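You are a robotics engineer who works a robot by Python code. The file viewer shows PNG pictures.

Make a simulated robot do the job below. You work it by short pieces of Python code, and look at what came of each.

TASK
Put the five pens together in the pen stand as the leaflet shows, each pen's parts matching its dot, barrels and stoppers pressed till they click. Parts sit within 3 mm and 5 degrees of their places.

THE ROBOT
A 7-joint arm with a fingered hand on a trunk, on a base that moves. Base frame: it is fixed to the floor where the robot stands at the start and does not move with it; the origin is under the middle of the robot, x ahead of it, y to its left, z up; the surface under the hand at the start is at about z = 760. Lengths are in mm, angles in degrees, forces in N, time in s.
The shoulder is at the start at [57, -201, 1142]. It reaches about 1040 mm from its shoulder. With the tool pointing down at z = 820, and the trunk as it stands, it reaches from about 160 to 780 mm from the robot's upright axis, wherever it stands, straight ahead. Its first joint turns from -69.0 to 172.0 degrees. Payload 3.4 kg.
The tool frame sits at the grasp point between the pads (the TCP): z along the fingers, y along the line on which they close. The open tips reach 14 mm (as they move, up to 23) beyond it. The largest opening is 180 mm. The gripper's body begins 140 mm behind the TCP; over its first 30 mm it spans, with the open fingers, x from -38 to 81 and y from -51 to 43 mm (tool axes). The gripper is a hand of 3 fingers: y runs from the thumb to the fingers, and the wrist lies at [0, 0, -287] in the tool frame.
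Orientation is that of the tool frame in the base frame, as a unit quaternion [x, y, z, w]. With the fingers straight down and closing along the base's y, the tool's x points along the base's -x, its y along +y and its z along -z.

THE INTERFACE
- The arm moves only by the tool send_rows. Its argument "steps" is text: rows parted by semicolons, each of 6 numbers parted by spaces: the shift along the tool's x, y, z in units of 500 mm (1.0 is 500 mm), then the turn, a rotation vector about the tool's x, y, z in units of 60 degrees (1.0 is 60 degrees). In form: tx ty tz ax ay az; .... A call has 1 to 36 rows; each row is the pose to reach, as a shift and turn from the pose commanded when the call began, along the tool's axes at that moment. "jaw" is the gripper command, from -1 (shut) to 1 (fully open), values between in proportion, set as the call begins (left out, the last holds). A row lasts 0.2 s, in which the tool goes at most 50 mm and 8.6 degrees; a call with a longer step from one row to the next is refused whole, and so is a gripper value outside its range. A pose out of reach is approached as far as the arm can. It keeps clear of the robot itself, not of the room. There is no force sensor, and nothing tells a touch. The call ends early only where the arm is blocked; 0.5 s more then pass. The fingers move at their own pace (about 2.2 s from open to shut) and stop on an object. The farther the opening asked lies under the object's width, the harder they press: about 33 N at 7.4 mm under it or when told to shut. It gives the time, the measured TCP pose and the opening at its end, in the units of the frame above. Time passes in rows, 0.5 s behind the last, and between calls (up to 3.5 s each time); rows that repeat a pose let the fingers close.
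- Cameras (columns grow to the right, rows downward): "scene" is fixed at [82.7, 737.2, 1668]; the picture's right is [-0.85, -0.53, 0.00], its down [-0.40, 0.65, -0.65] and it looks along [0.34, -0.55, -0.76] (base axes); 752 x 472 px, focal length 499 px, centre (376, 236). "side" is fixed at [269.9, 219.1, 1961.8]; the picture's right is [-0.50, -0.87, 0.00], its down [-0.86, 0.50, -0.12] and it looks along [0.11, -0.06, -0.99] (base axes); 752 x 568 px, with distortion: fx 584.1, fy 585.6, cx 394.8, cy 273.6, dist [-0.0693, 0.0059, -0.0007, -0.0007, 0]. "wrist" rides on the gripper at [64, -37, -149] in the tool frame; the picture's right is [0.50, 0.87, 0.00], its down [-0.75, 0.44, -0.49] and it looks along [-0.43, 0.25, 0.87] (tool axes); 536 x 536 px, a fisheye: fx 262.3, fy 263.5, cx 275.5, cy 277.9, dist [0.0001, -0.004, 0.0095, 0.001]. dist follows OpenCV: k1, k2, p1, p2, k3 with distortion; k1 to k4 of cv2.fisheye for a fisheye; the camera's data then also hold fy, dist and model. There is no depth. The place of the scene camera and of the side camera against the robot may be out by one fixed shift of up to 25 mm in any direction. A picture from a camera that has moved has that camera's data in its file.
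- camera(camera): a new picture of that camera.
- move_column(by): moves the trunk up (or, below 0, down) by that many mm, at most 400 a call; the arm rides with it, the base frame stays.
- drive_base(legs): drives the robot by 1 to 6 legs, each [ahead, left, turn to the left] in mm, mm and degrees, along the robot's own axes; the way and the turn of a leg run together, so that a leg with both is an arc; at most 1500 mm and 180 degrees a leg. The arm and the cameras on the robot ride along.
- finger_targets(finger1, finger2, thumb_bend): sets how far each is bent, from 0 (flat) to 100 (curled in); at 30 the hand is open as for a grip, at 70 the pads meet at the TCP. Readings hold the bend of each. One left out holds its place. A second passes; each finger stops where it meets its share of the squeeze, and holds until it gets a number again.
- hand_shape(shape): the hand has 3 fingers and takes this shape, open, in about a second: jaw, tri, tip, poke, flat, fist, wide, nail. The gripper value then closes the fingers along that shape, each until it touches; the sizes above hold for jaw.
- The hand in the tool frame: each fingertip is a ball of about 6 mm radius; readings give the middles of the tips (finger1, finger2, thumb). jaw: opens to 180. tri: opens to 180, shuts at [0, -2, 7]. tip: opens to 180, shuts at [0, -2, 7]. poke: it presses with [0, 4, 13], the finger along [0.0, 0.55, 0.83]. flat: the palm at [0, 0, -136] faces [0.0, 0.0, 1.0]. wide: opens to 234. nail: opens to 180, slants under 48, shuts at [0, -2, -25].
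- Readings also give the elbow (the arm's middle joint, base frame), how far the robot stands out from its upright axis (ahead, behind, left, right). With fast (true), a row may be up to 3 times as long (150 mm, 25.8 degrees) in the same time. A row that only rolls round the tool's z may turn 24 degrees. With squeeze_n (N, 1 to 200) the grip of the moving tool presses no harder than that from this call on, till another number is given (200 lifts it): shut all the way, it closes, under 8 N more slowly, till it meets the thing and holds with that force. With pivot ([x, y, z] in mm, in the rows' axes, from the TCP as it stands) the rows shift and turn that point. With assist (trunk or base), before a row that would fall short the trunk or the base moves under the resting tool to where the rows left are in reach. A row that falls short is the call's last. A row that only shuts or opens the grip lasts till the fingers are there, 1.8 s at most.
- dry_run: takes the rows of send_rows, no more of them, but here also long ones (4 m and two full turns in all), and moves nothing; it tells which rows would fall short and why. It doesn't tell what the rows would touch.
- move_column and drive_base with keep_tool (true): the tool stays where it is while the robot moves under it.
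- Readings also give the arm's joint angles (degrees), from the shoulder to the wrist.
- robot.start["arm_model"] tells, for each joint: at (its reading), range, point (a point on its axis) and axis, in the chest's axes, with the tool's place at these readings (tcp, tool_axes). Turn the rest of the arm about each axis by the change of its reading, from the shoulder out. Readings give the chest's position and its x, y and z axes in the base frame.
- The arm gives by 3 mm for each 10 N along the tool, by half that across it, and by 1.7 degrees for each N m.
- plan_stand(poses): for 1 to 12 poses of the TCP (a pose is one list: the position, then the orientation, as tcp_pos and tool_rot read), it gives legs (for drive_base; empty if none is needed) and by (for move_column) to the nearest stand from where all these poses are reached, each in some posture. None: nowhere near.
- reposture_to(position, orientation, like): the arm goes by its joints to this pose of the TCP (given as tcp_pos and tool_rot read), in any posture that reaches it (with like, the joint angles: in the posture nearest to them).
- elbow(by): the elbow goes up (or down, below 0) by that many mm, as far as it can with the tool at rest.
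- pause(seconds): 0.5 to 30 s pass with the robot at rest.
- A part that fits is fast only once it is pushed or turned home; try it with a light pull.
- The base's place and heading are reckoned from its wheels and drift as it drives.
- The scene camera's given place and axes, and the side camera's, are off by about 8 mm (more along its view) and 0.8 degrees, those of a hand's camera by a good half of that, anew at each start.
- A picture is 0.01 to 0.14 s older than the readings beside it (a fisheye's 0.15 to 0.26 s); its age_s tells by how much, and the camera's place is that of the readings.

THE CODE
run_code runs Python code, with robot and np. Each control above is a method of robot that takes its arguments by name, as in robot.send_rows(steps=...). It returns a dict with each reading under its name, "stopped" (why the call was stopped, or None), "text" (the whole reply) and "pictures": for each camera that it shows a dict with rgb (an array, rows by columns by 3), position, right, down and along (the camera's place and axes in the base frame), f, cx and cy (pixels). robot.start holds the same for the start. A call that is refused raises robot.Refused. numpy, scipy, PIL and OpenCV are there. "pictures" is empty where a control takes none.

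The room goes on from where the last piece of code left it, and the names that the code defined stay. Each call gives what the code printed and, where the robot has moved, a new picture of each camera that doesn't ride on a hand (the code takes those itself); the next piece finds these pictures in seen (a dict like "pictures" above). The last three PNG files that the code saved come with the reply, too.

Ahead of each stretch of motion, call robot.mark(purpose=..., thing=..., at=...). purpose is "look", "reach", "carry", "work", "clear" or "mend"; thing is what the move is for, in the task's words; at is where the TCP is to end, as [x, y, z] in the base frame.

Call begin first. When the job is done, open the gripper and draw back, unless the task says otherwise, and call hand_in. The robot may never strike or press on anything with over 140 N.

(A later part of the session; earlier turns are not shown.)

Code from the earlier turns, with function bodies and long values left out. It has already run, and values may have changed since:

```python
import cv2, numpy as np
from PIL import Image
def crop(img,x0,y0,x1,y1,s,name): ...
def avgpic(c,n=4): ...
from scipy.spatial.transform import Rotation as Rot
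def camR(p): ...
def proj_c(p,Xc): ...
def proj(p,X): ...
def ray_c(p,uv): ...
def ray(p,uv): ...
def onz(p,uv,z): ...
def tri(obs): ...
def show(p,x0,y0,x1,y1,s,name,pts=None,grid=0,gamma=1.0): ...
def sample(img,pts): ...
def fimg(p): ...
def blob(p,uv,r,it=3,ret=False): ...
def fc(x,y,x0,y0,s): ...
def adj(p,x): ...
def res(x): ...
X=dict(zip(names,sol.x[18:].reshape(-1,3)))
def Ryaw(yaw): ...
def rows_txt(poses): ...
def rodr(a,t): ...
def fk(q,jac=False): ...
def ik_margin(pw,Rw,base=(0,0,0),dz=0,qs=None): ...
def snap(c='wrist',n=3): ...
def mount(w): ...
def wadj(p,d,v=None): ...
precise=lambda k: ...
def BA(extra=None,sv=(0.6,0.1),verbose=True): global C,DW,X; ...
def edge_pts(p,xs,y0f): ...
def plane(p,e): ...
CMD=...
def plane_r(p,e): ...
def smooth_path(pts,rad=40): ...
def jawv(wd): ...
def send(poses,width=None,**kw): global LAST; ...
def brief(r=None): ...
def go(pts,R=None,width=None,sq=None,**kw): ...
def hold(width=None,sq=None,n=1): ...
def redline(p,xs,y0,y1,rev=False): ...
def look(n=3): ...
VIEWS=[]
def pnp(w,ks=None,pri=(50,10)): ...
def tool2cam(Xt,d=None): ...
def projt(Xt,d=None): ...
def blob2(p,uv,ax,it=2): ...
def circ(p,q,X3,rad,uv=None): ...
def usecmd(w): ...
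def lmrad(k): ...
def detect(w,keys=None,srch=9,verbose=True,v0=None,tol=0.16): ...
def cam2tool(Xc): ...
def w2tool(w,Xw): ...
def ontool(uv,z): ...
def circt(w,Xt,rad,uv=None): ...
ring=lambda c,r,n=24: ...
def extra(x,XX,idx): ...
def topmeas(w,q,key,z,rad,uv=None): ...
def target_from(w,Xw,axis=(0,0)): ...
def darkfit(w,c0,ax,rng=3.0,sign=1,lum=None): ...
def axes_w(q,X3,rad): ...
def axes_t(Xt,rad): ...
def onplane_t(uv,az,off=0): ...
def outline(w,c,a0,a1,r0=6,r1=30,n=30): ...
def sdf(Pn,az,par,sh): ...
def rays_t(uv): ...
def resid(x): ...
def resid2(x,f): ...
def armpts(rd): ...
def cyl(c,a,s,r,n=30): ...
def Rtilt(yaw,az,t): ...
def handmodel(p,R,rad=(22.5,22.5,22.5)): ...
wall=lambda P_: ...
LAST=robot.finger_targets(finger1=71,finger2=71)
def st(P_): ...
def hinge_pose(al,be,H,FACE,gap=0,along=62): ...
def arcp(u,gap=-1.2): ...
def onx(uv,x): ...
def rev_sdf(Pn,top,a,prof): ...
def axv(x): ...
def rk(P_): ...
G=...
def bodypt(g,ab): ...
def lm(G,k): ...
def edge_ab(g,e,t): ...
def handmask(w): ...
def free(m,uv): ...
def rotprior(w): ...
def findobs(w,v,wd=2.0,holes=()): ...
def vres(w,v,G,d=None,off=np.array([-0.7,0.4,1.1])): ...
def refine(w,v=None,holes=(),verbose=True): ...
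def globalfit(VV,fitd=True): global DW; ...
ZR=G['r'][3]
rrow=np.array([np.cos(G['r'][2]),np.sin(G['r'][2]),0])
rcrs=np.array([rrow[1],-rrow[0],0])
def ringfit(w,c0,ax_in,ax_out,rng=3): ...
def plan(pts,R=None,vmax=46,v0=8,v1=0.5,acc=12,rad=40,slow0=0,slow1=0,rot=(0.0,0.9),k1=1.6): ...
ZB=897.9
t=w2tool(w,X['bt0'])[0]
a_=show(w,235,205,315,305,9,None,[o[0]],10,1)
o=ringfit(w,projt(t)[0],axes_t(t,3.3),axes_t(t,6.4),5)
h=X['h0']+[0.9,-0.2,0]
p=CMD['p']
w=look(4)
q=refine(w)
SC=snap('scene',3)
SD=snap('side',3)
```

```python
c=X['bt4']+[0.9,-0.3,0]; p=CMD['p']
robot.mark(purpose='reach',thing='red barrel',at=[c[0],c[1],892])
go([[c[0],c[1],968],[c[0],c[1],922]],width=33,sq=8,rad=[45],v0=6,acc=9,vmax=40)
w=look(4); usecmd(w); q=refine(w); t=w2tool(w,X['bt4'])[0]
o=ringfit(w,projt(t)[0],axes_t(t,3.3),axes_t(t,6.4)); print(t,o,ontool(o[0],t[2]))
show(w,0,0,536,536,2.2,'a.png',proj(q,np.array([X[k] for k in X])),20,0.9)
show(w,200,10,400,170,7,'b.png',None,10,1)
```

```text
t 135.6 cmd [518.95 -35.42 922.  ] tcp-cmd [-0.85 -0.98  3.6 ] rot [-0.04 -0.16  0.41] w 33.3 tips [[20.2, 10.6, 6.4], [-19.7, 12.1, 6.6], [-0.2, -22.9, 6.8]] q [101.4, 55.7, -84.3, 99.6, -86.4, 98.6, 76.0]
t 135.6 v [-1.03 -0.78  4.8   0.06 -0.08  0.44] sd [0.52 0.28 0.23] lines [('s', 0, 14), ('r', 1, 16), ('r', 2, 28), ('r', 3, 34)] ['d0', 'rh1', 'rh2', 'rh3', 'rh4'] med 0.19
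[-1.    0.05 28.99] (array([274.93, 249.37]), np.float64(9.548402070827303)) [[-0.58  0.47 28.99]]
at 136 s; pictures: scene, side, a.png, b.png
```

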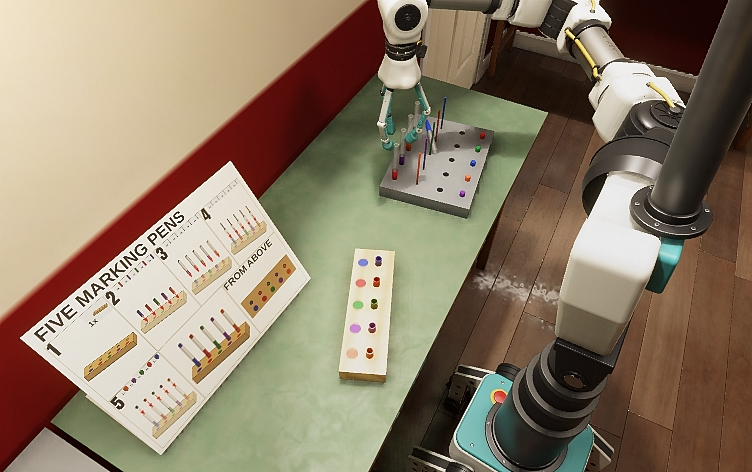

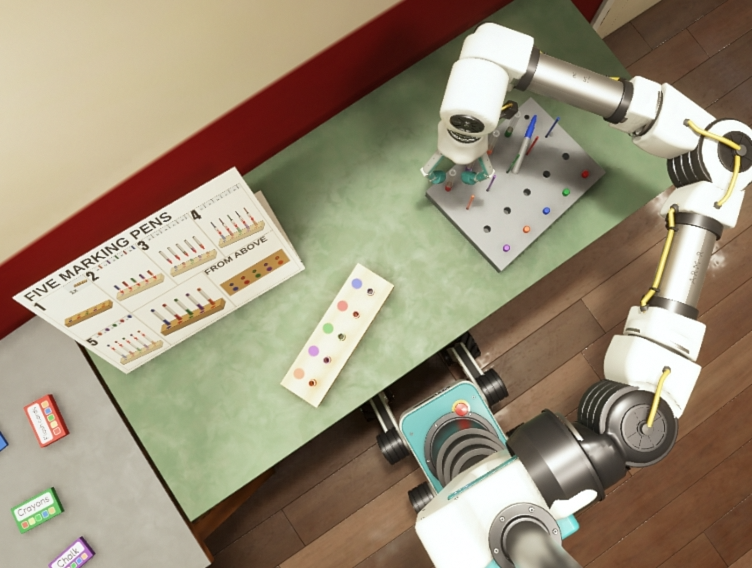

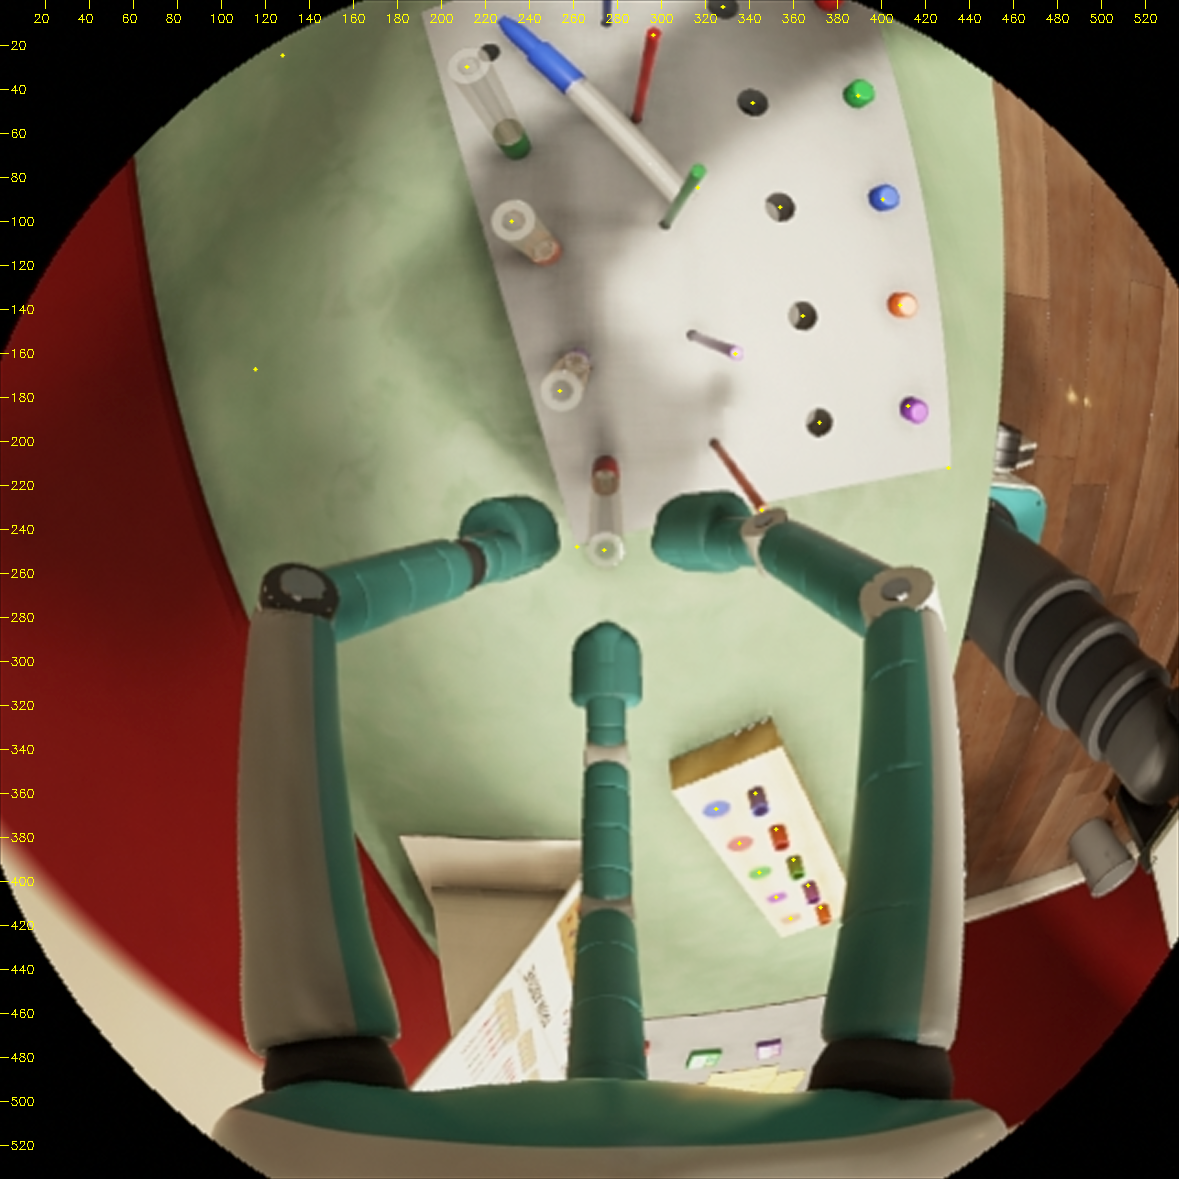

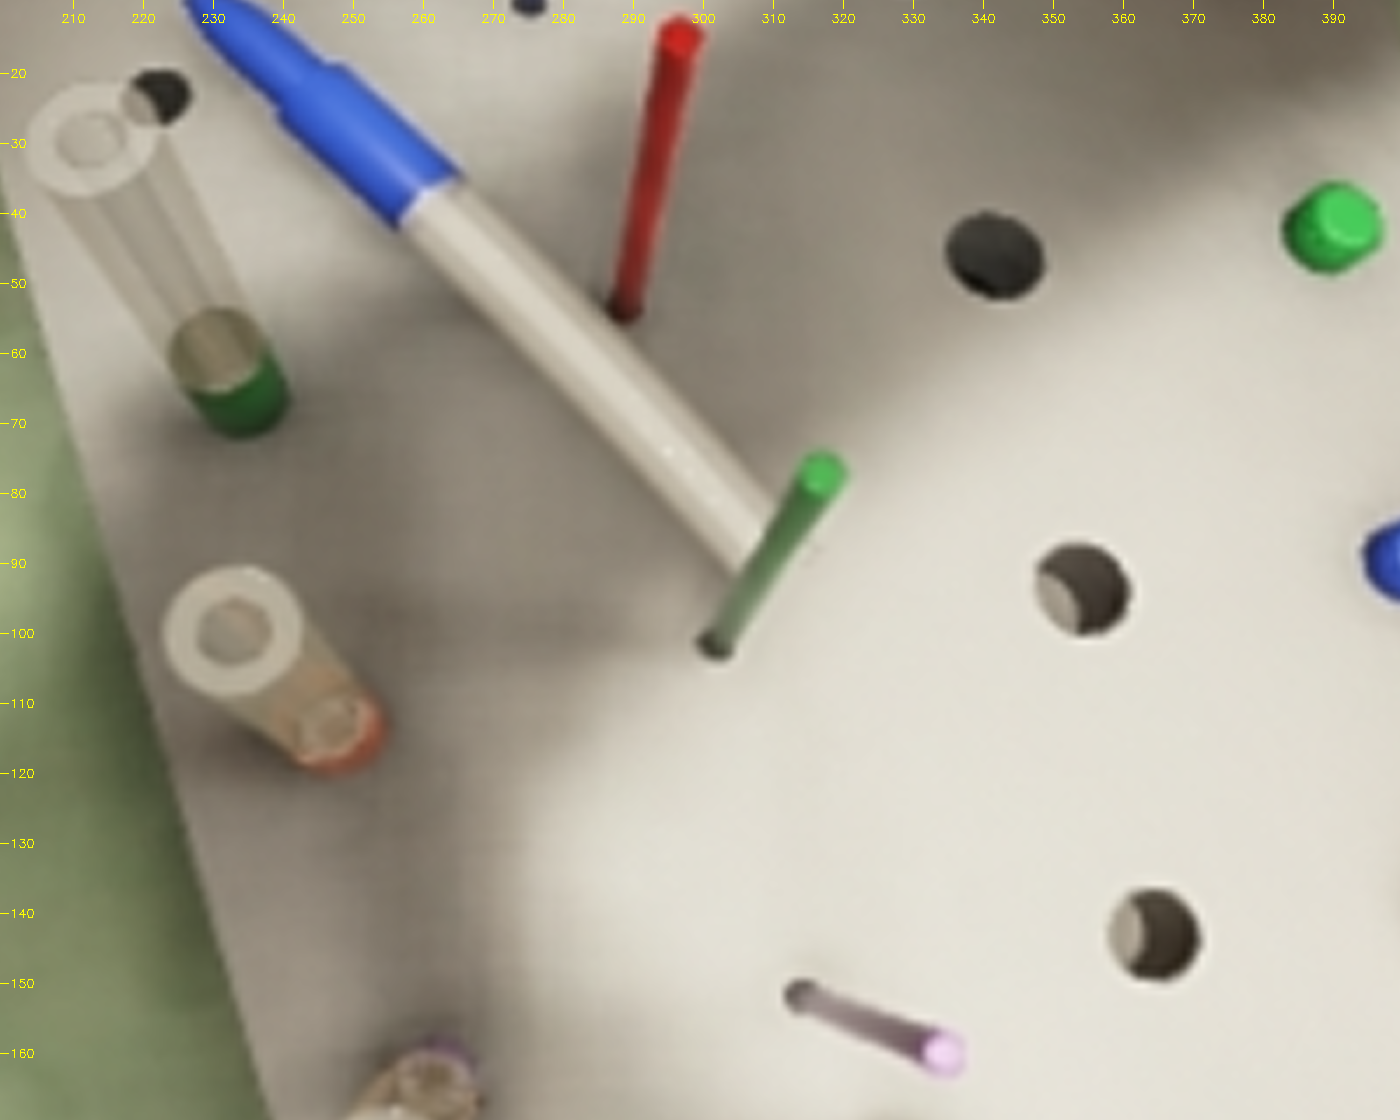

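```python
wl=w
pts=onz(q,[[228.5,8.2],[244,22.5],[261.5,38.3],[309.5,87],[247.5,18.3],[239.3,26.3],[245,17.5],[239.5,23.5]],ZR+6.4); print(pts,rk(pts))
print('nose',np.linalg.norm(pts[1]-pts[0]),'band',np.linalg.norm(pts[2]-pts[1]),'rest',np.linalg.norm(pts[3]-pts[2]),'dia',np.linalg.norm(pts[4]-pts[5]),np.linalg.norm(pts[6]-pts[7]))
print('refill feet',rk(onz(q,[[288.7,53.3],[301.8,101.5],[313.8,151.8]],ZR)),'hole',rk(onz(q,[[222,23.3]],ZR)))
def pick_barrel(i,w):
    p,t=target_from(w,X[f'bt{i}'])
    o=ringfit(w,projt(t)[0],axes_t(t,3.3),axes_t(t,6.4),2); m=ontool(o[0],t[2])[0]
    if o[1]>8 and np.linalg.norm(m-t)<1.2: p=p+w['cmd'][1].apply((m-t)*0.5)
    go([[p[0],p[1],914],[p[0],p[1],ZB-5.7]],rad=4,vmax=12,acc=4,v0=5)
    w=look(3); usecmd(w); q=refine(w); t=w2tool(w,X[f'bt{i}'])[0]
    o=ringfit(w,projt(t)[0],axes_t(t,3.3),axes_t(t,6.4)); m=ontool(o[0],t[2])[0]; print('pre',t,o,m)
    a_=show(w,235,205,315,305,9,None,[o[0]],10,1)
    assert np.linalg.norm(m[:2])<2
    hold(width=0,sq=7,n=1)
    w=look(3); usecmd(w); o=ringfit(w,projt(t)[0],axes_t(t,3.3),axes_t(t,6.4),5); print('held',o,ontool(o[0],t[2]))
    Image.fromarray(np.hstack([a_,show(w,235,205,315,305,9,None,[o[0]],10,1)])).save('a.png'); return t
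tb=pick_barrel(4,w)
```

```text
[[ 558.07 -270.54  799.48]
 [ 542.53 -250.21  799.48]
 [ 525.38 -229.29  799.48]
 [ 478.91 -172.72  799.48]
 [ 538.87 -255.15  799.48]
 [ 547.39 -245.98  799.48]
 [ 541.39 -256.42  799.48]
 [ 547.12 -249.46  799.48]] [[-13.7  102.73]
 [  9.51  91.94]
 [ 33.63  79.72]
 [ 98.9   46.57]
 [  5.47  87.31]
 [ 12.59  97.61]
 [  3.69  89.49]
 [  9.25  96.59]]
nose 25.594077101058573 band 27.04580379745916 rest 73.20469202283812 dia 12.513594134324778 9.017945898817203
refill feet [[ 55.5   56.91]
 [112.06  57.17]
 [168.37  57.39]] hole [[ -0.6  113.96]]
t 137.2 cmd [519.14 -34.61 892.2 ] tcp-cmd [-1.84  0.01  2.5 ] rot [-0.04 -0.16  0.41] w 33.3 tips [[20.2, 10.6, 6.4], [-19.7, 12.1, 6.6], [-0.2, -22.9, 6.8]] q [98.7, 56.0, -85.1, 100.5, -88.4, 95.8, 76.2]
t 137.2 v [-1.41  0.14  1.74  0.01 -0.11  0.41] sd [0.44 0.26 0.21] lines [('s', 0, 14), ('s', 2, 7), ('s', 3, 4), ('r', 1, 16), ('r', 2, 24), ('r', 3, 28)] ['d0', 'rh1', 'rh2', 'rh3', 'rh4'] med 0.22
pre [ 0.27 -0.86 -3.94] (array([274.62, 267.55]), np.float64(9.062946236428449)) [ 0.79 -0.53 -3.94]
t 138.9 cmd [519.14 -34.61 892.2 ] tcp-cmd [-1.54 -0.29  2.6 ] rot [-0.04 -0.16  0.41] w 9.2 tips [[11.1, 7.0, 6.3], [-9.0, 6.1, 6.6], [0.3, -9.1, 7.5]] q [98.7, 56.1, -85.1, 100.4, -88.4, 95.8, 76.1]
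held (array([278.57, 270.25]), np.float64(12.920609384294409)) [[ 0.36  2.63 -3.94]]
at 139 s; pictures: scene, side, a.png
```

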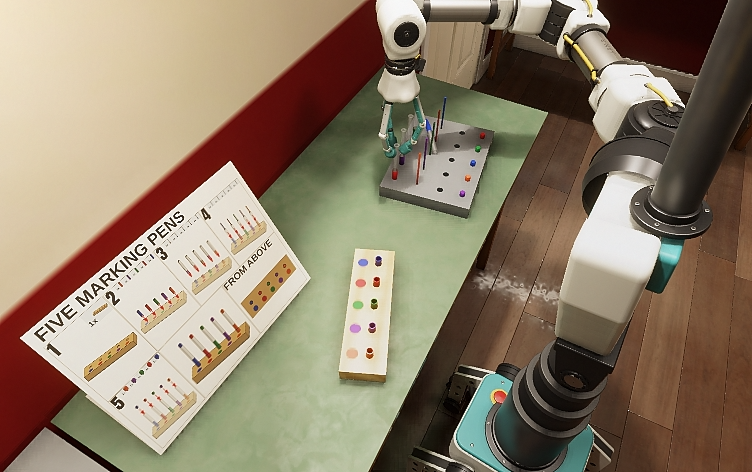

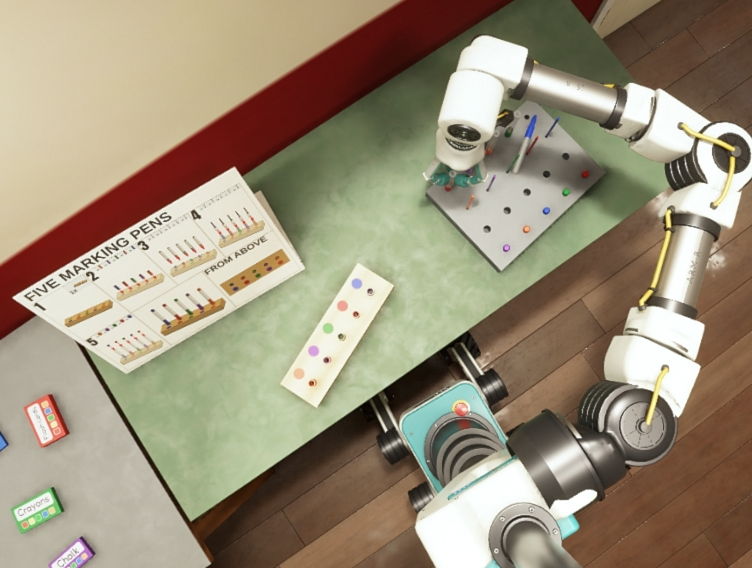

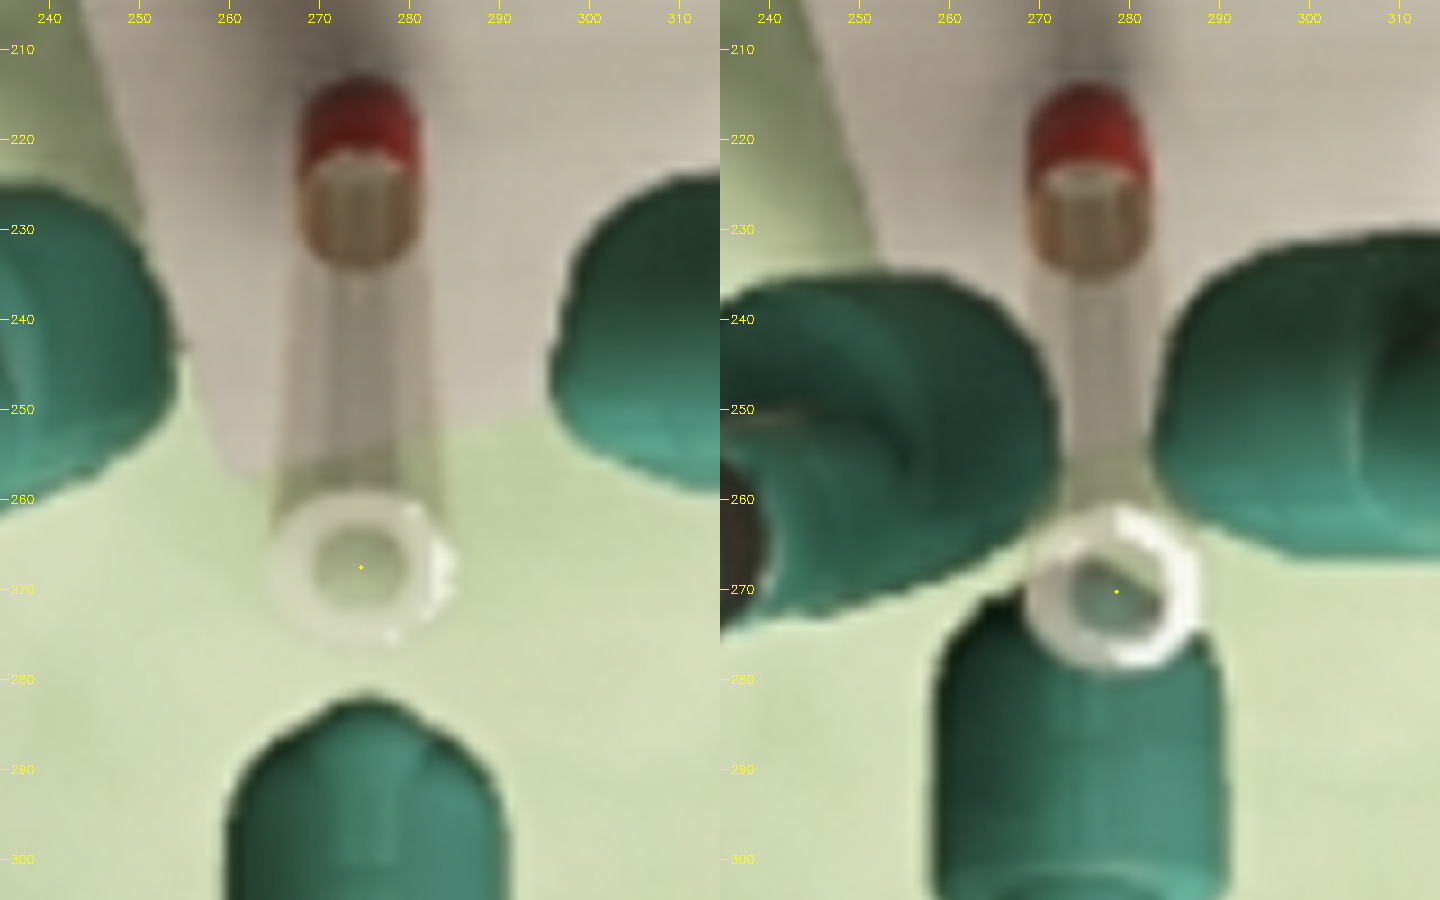

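```python
h=X['h1']+[1.0,-0.3,0]; p=CMD['p']
robot.mark(purpose='carry',thing='red barrel',at=[h[0],h[1],915])
go([p+[0,0,15]],vmax=6,v0=3,acc=3)
w=look(3); usecmd(w); t=tb; o=ringfit(w,projt(t)[0],axes_t(t,3.3),axes_t(t,6.4),6); print('held',o,ontool(o[0],t[2]),LAST['bend'])
show(w,235,195,315,305,10,'a.png',[o[0]],10,1)
```

```text
t 140.5 cmd [519.14 -34.61 907.2 ] tcp-cmd [-0.54 -1.49  2.4 ] rot [-0.04 -0.16  0.41] w 9.7 tips [[11.1, 7.0, 6.3], [-9.0, 6.1, 6.6], [0.3, -9.1, 7.5]] q [101.2, 55.9, -86.1, 100.1, -86.9, 96.6, 76.1]
held (array([278.87, 270.28]), np.float64(12.659536768646213)) [[ 0.44  2.81 -3.94]] [67.0, 68.0, 68.0]
at 141 s; pictures: scene, side, a.png
```

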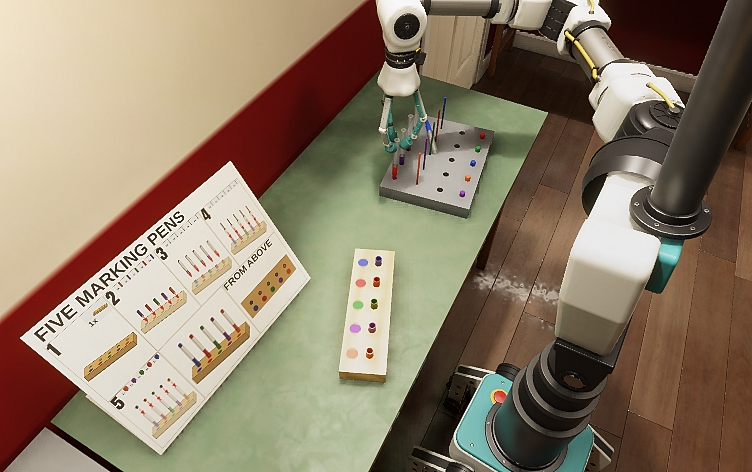

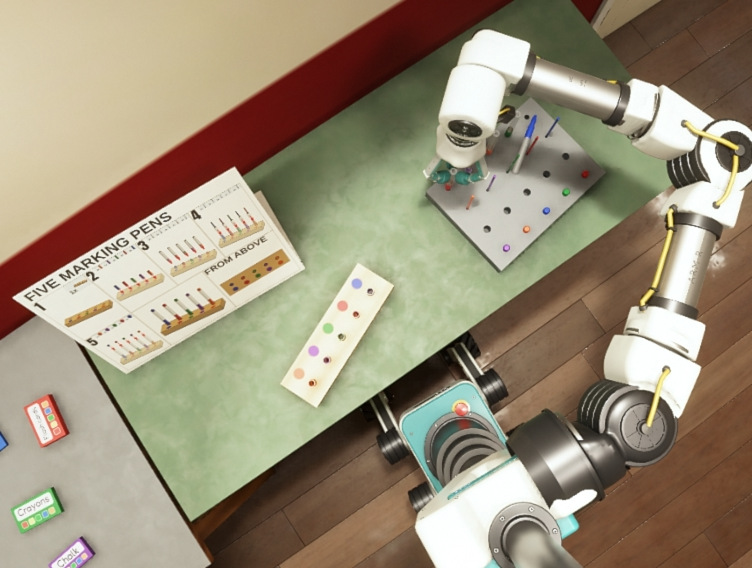

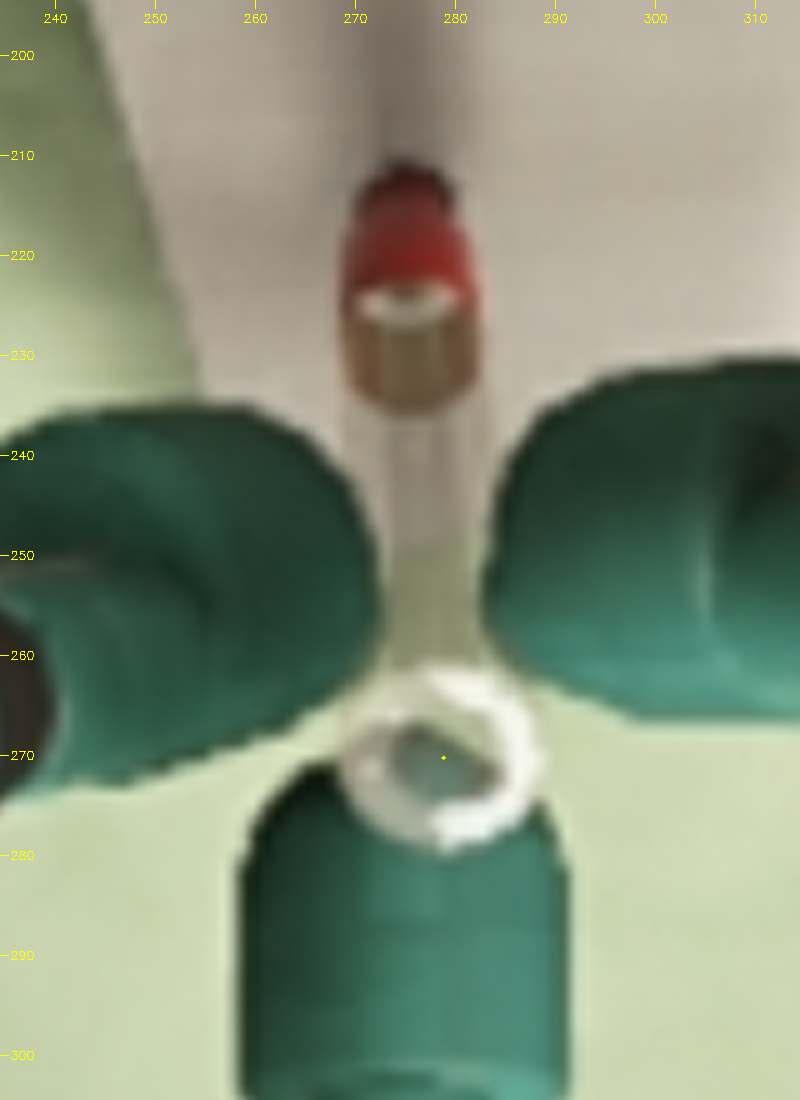

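```python
w=look(3); usecmd(w)
Image.fromarray(w['rgb']).resize((1072,1072),Image.BICUBIC).save('a.png')
s=snap('scene',2); Image.fromarray(s['rgb']).resize((1504,944),Image.BICUBIC).save('b.png')
s=snap('side',2); Image.fromarray(s['rgb']).resize((1504,1136),Image.BICUBIC).save('c.png')
brief()
```

```text
t 140.5 cmd [519.14 -34.61 907.2 ] tcp-cmd [-0.54 -1.49  2.4 ] rot [-0.04 -0.16  0.41] w 9.7 tips [[11.1, 7.0, 6.3], [-9.0, 6.1, 6.6], [0.3, -9.1, 7.5]] q [101.2, 55.9, -86.1, 100.1, -86.9, 96.6, 76.1]
at 141 s; pictures: a.png, b.png, c.png
```

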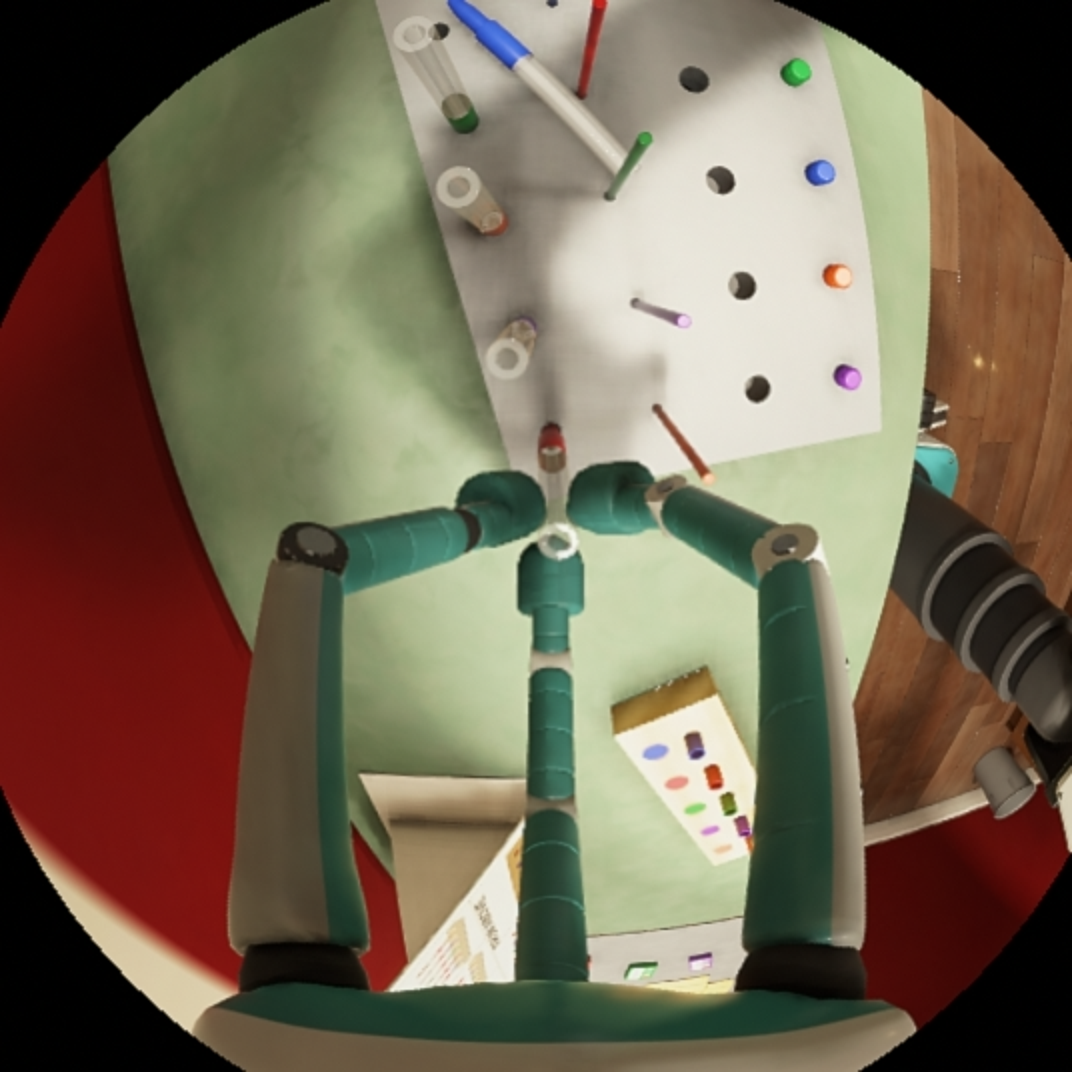

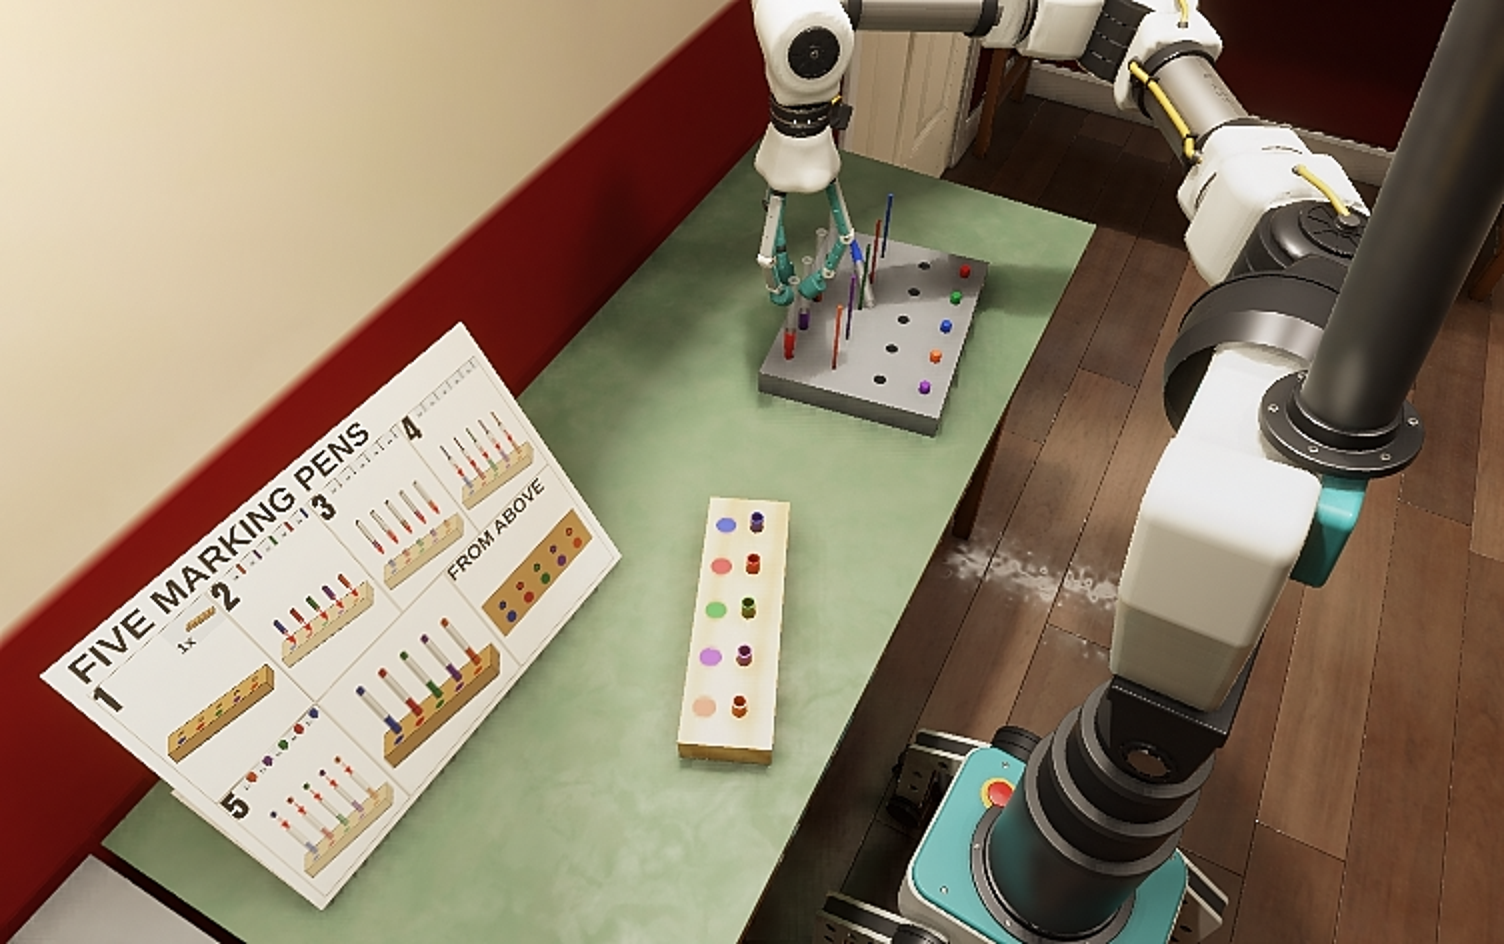

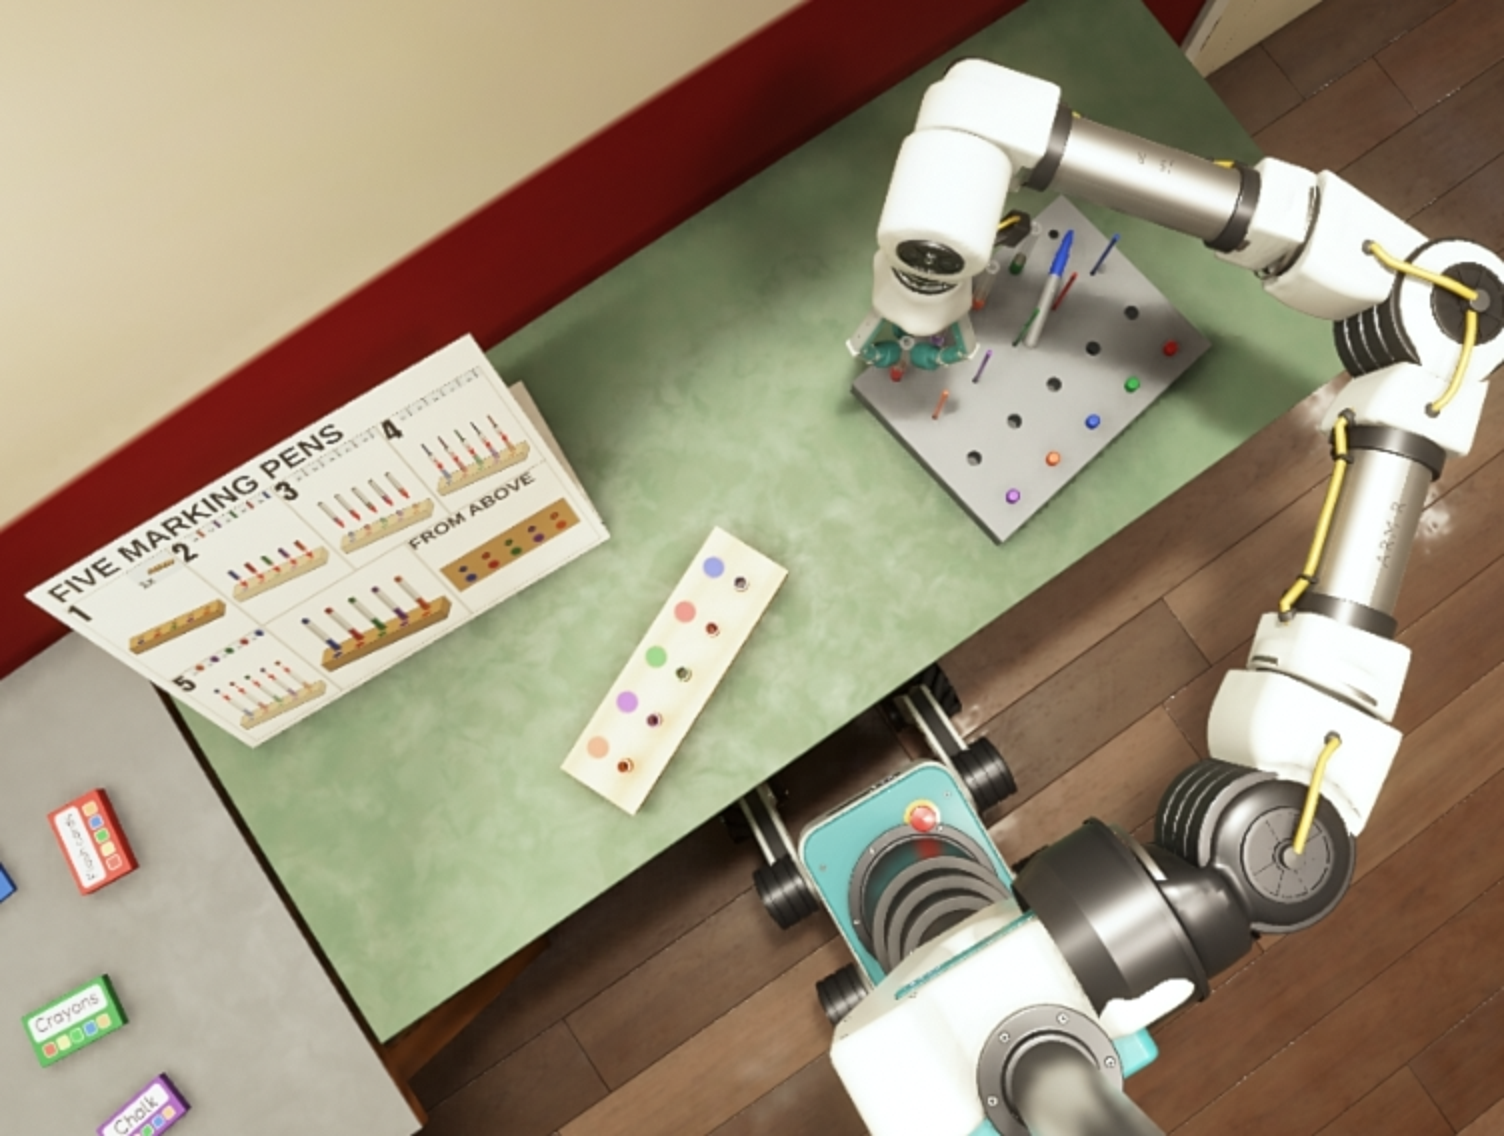

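```python
p1=X['h1']+[1,-0.3,0]
robot.mark(purpose='carry',thing='red barrel',at=[p1[0],p1[1],915])
c=CMD['p'].copy()
go([[c[0],c[1],975],[p1[0],p1[1],985],[p1[0],p1[1],952]],rad=30,vmax=34,acc=7,v0=6)
w=look(4); usecmd(w); q=refine(w)
print(w2tool(w,X['h1']+[0,0,20]))
a_=show(w,235,190,315,290,10,None,None,10,1)
Image.fromarray(a_).save('a.png')
Image.fromarray(w['rgb']).resize((1072,1072),Image.BICUBIC).save('b.png')
```

```text
t 144.5 cmd [391.05 250.44 952.  ] tcp-cmd [-1.95 -0.74  1.9 ] rot [-0.04 -0.16  0.41] w 9.0 tips [[10.0, 6.8, 7.6], [-10.0, 6.7, 7.1], [0.6, -7.9, 7.2]] q [107.4, 19.7, -85.1, 107.6, -78.6, 95.0, 120.4]
t 144.5 v [-1.49  1.93  1.32 -0.09 -0.12  0.38] sd [0.7  0.48 0.22] lines [('s', 0, 14), ('s', 1, 14), ('s', 2, 21), ('s', 3, 14), ('r', 1, 13)] ['d0', 'd4'] med 0.22
[[  0.82  -0.96 138.25]]
at 145 s; pictures: scene, side, a.png, b.png
```

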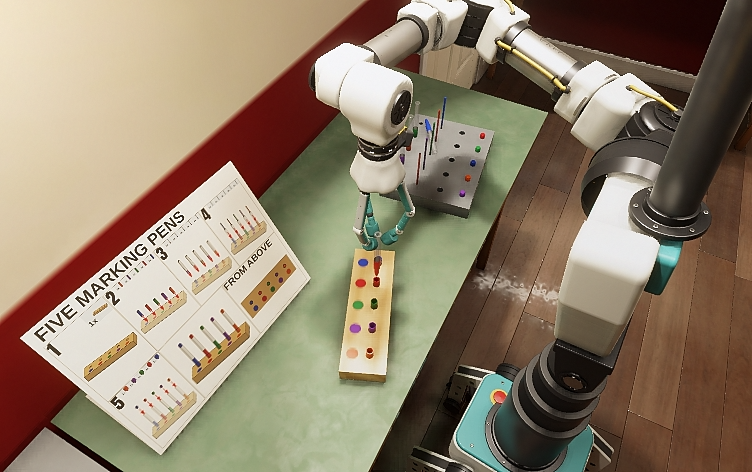

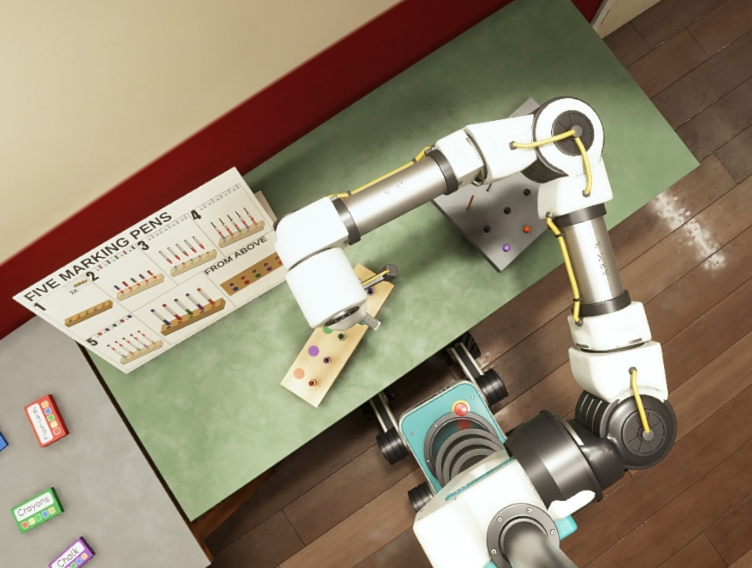

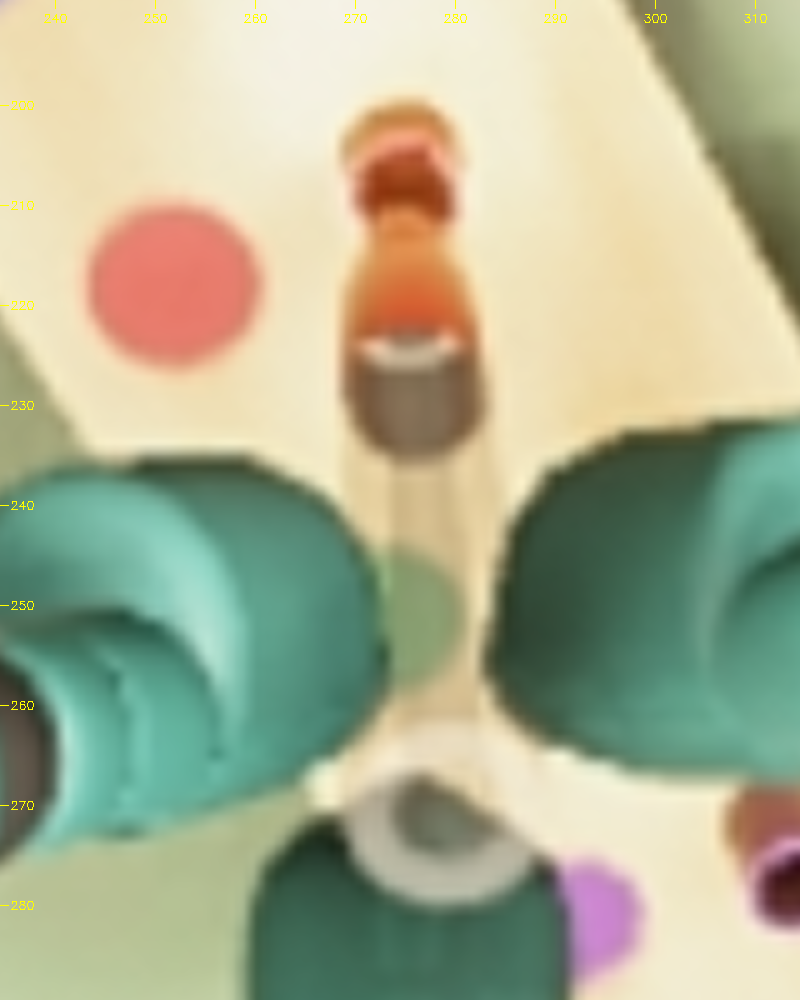

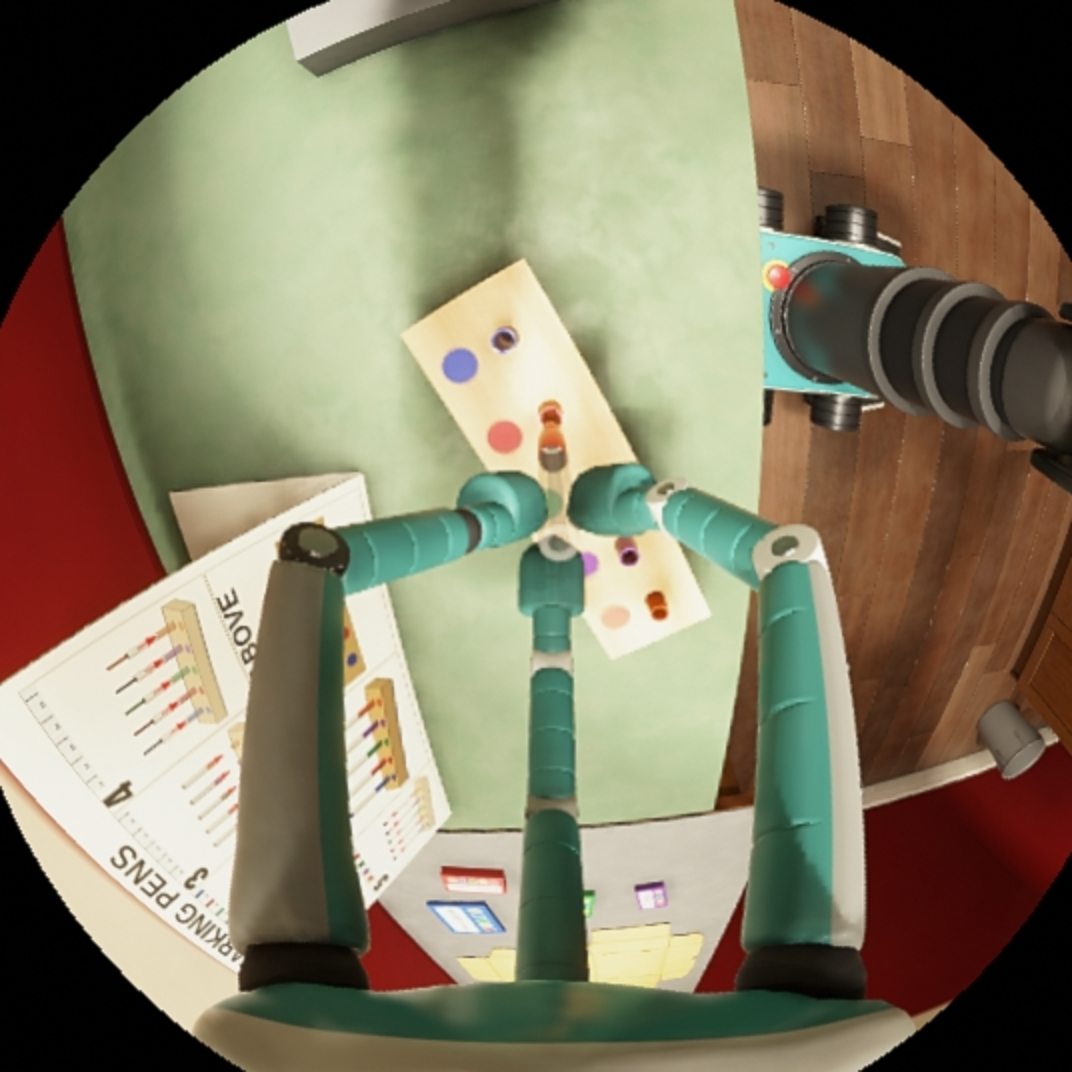

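```python
def barrel_meas(w,ztop,top0=(0.4,2.5),band0=None):
    t=np.array([top0[0],top0[1],ztop])
    o=ringfit(w,projt(t)[0],axes_t(t,3.3),axes_t(t,6.4),4); top=ontool(o[0],ztop)[0]
    b=np.array([0.4,1,ztop+77.]) if band0 is None else np.array([band0[0],band0[1],ztop+77.])
    d=darkfit(w,projt(b)[0],axes_t(b,6.3),3); band=ontool(d[0],b[2])[0]
    a=(band-top)/77; tip=top+a*128
    print('top',top,round(o[1],1),'band',band,np.round(d[1:],2),'tip',tip,'tilt',np.degrees(np.arctan(np.hypot(*a[:2]))).round(2))
    return top,band,tip,[o[0],d[0]]
top,band,tip,pp=barrel_meas(w,-3.94)
ct=w2tool(w,X['h1']+[0,0,20])[0]
d=darkfit(w,projt(ct)[0],axes_t(ct,5.3),2); print(d,ontool(d[0],ct[2]))
pts=np.vstack([projt(ring(band,6.3)),projt(ring(tip,2,10)),projt(ring(ct,5.3)),projt(ring(top,6.3))])
Image.fromarray(np.hstack([show(w,255,190,300,290,11,None,None,10,1),show(w,255,190,300,290,11,None,pts,10,1)])).save('a.png')
s=snap('scene',4); show(s,340,220,420,320,10,'b.png',None,10)
```

```text
top [-0.1   3.12 -3.94] 10.5 band [ 0.89  0.67 73.06] [1.03 1.13] tip [  1.54  -0.94 124.06] tilt 1.96
(array([274.99, 209.23]), np.float64(1.019924527840554), np.float64(1.1439955113500797)) [[  1.52  -0.67 138.25]]
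at 145 s; pictures: a.png, b.png
```

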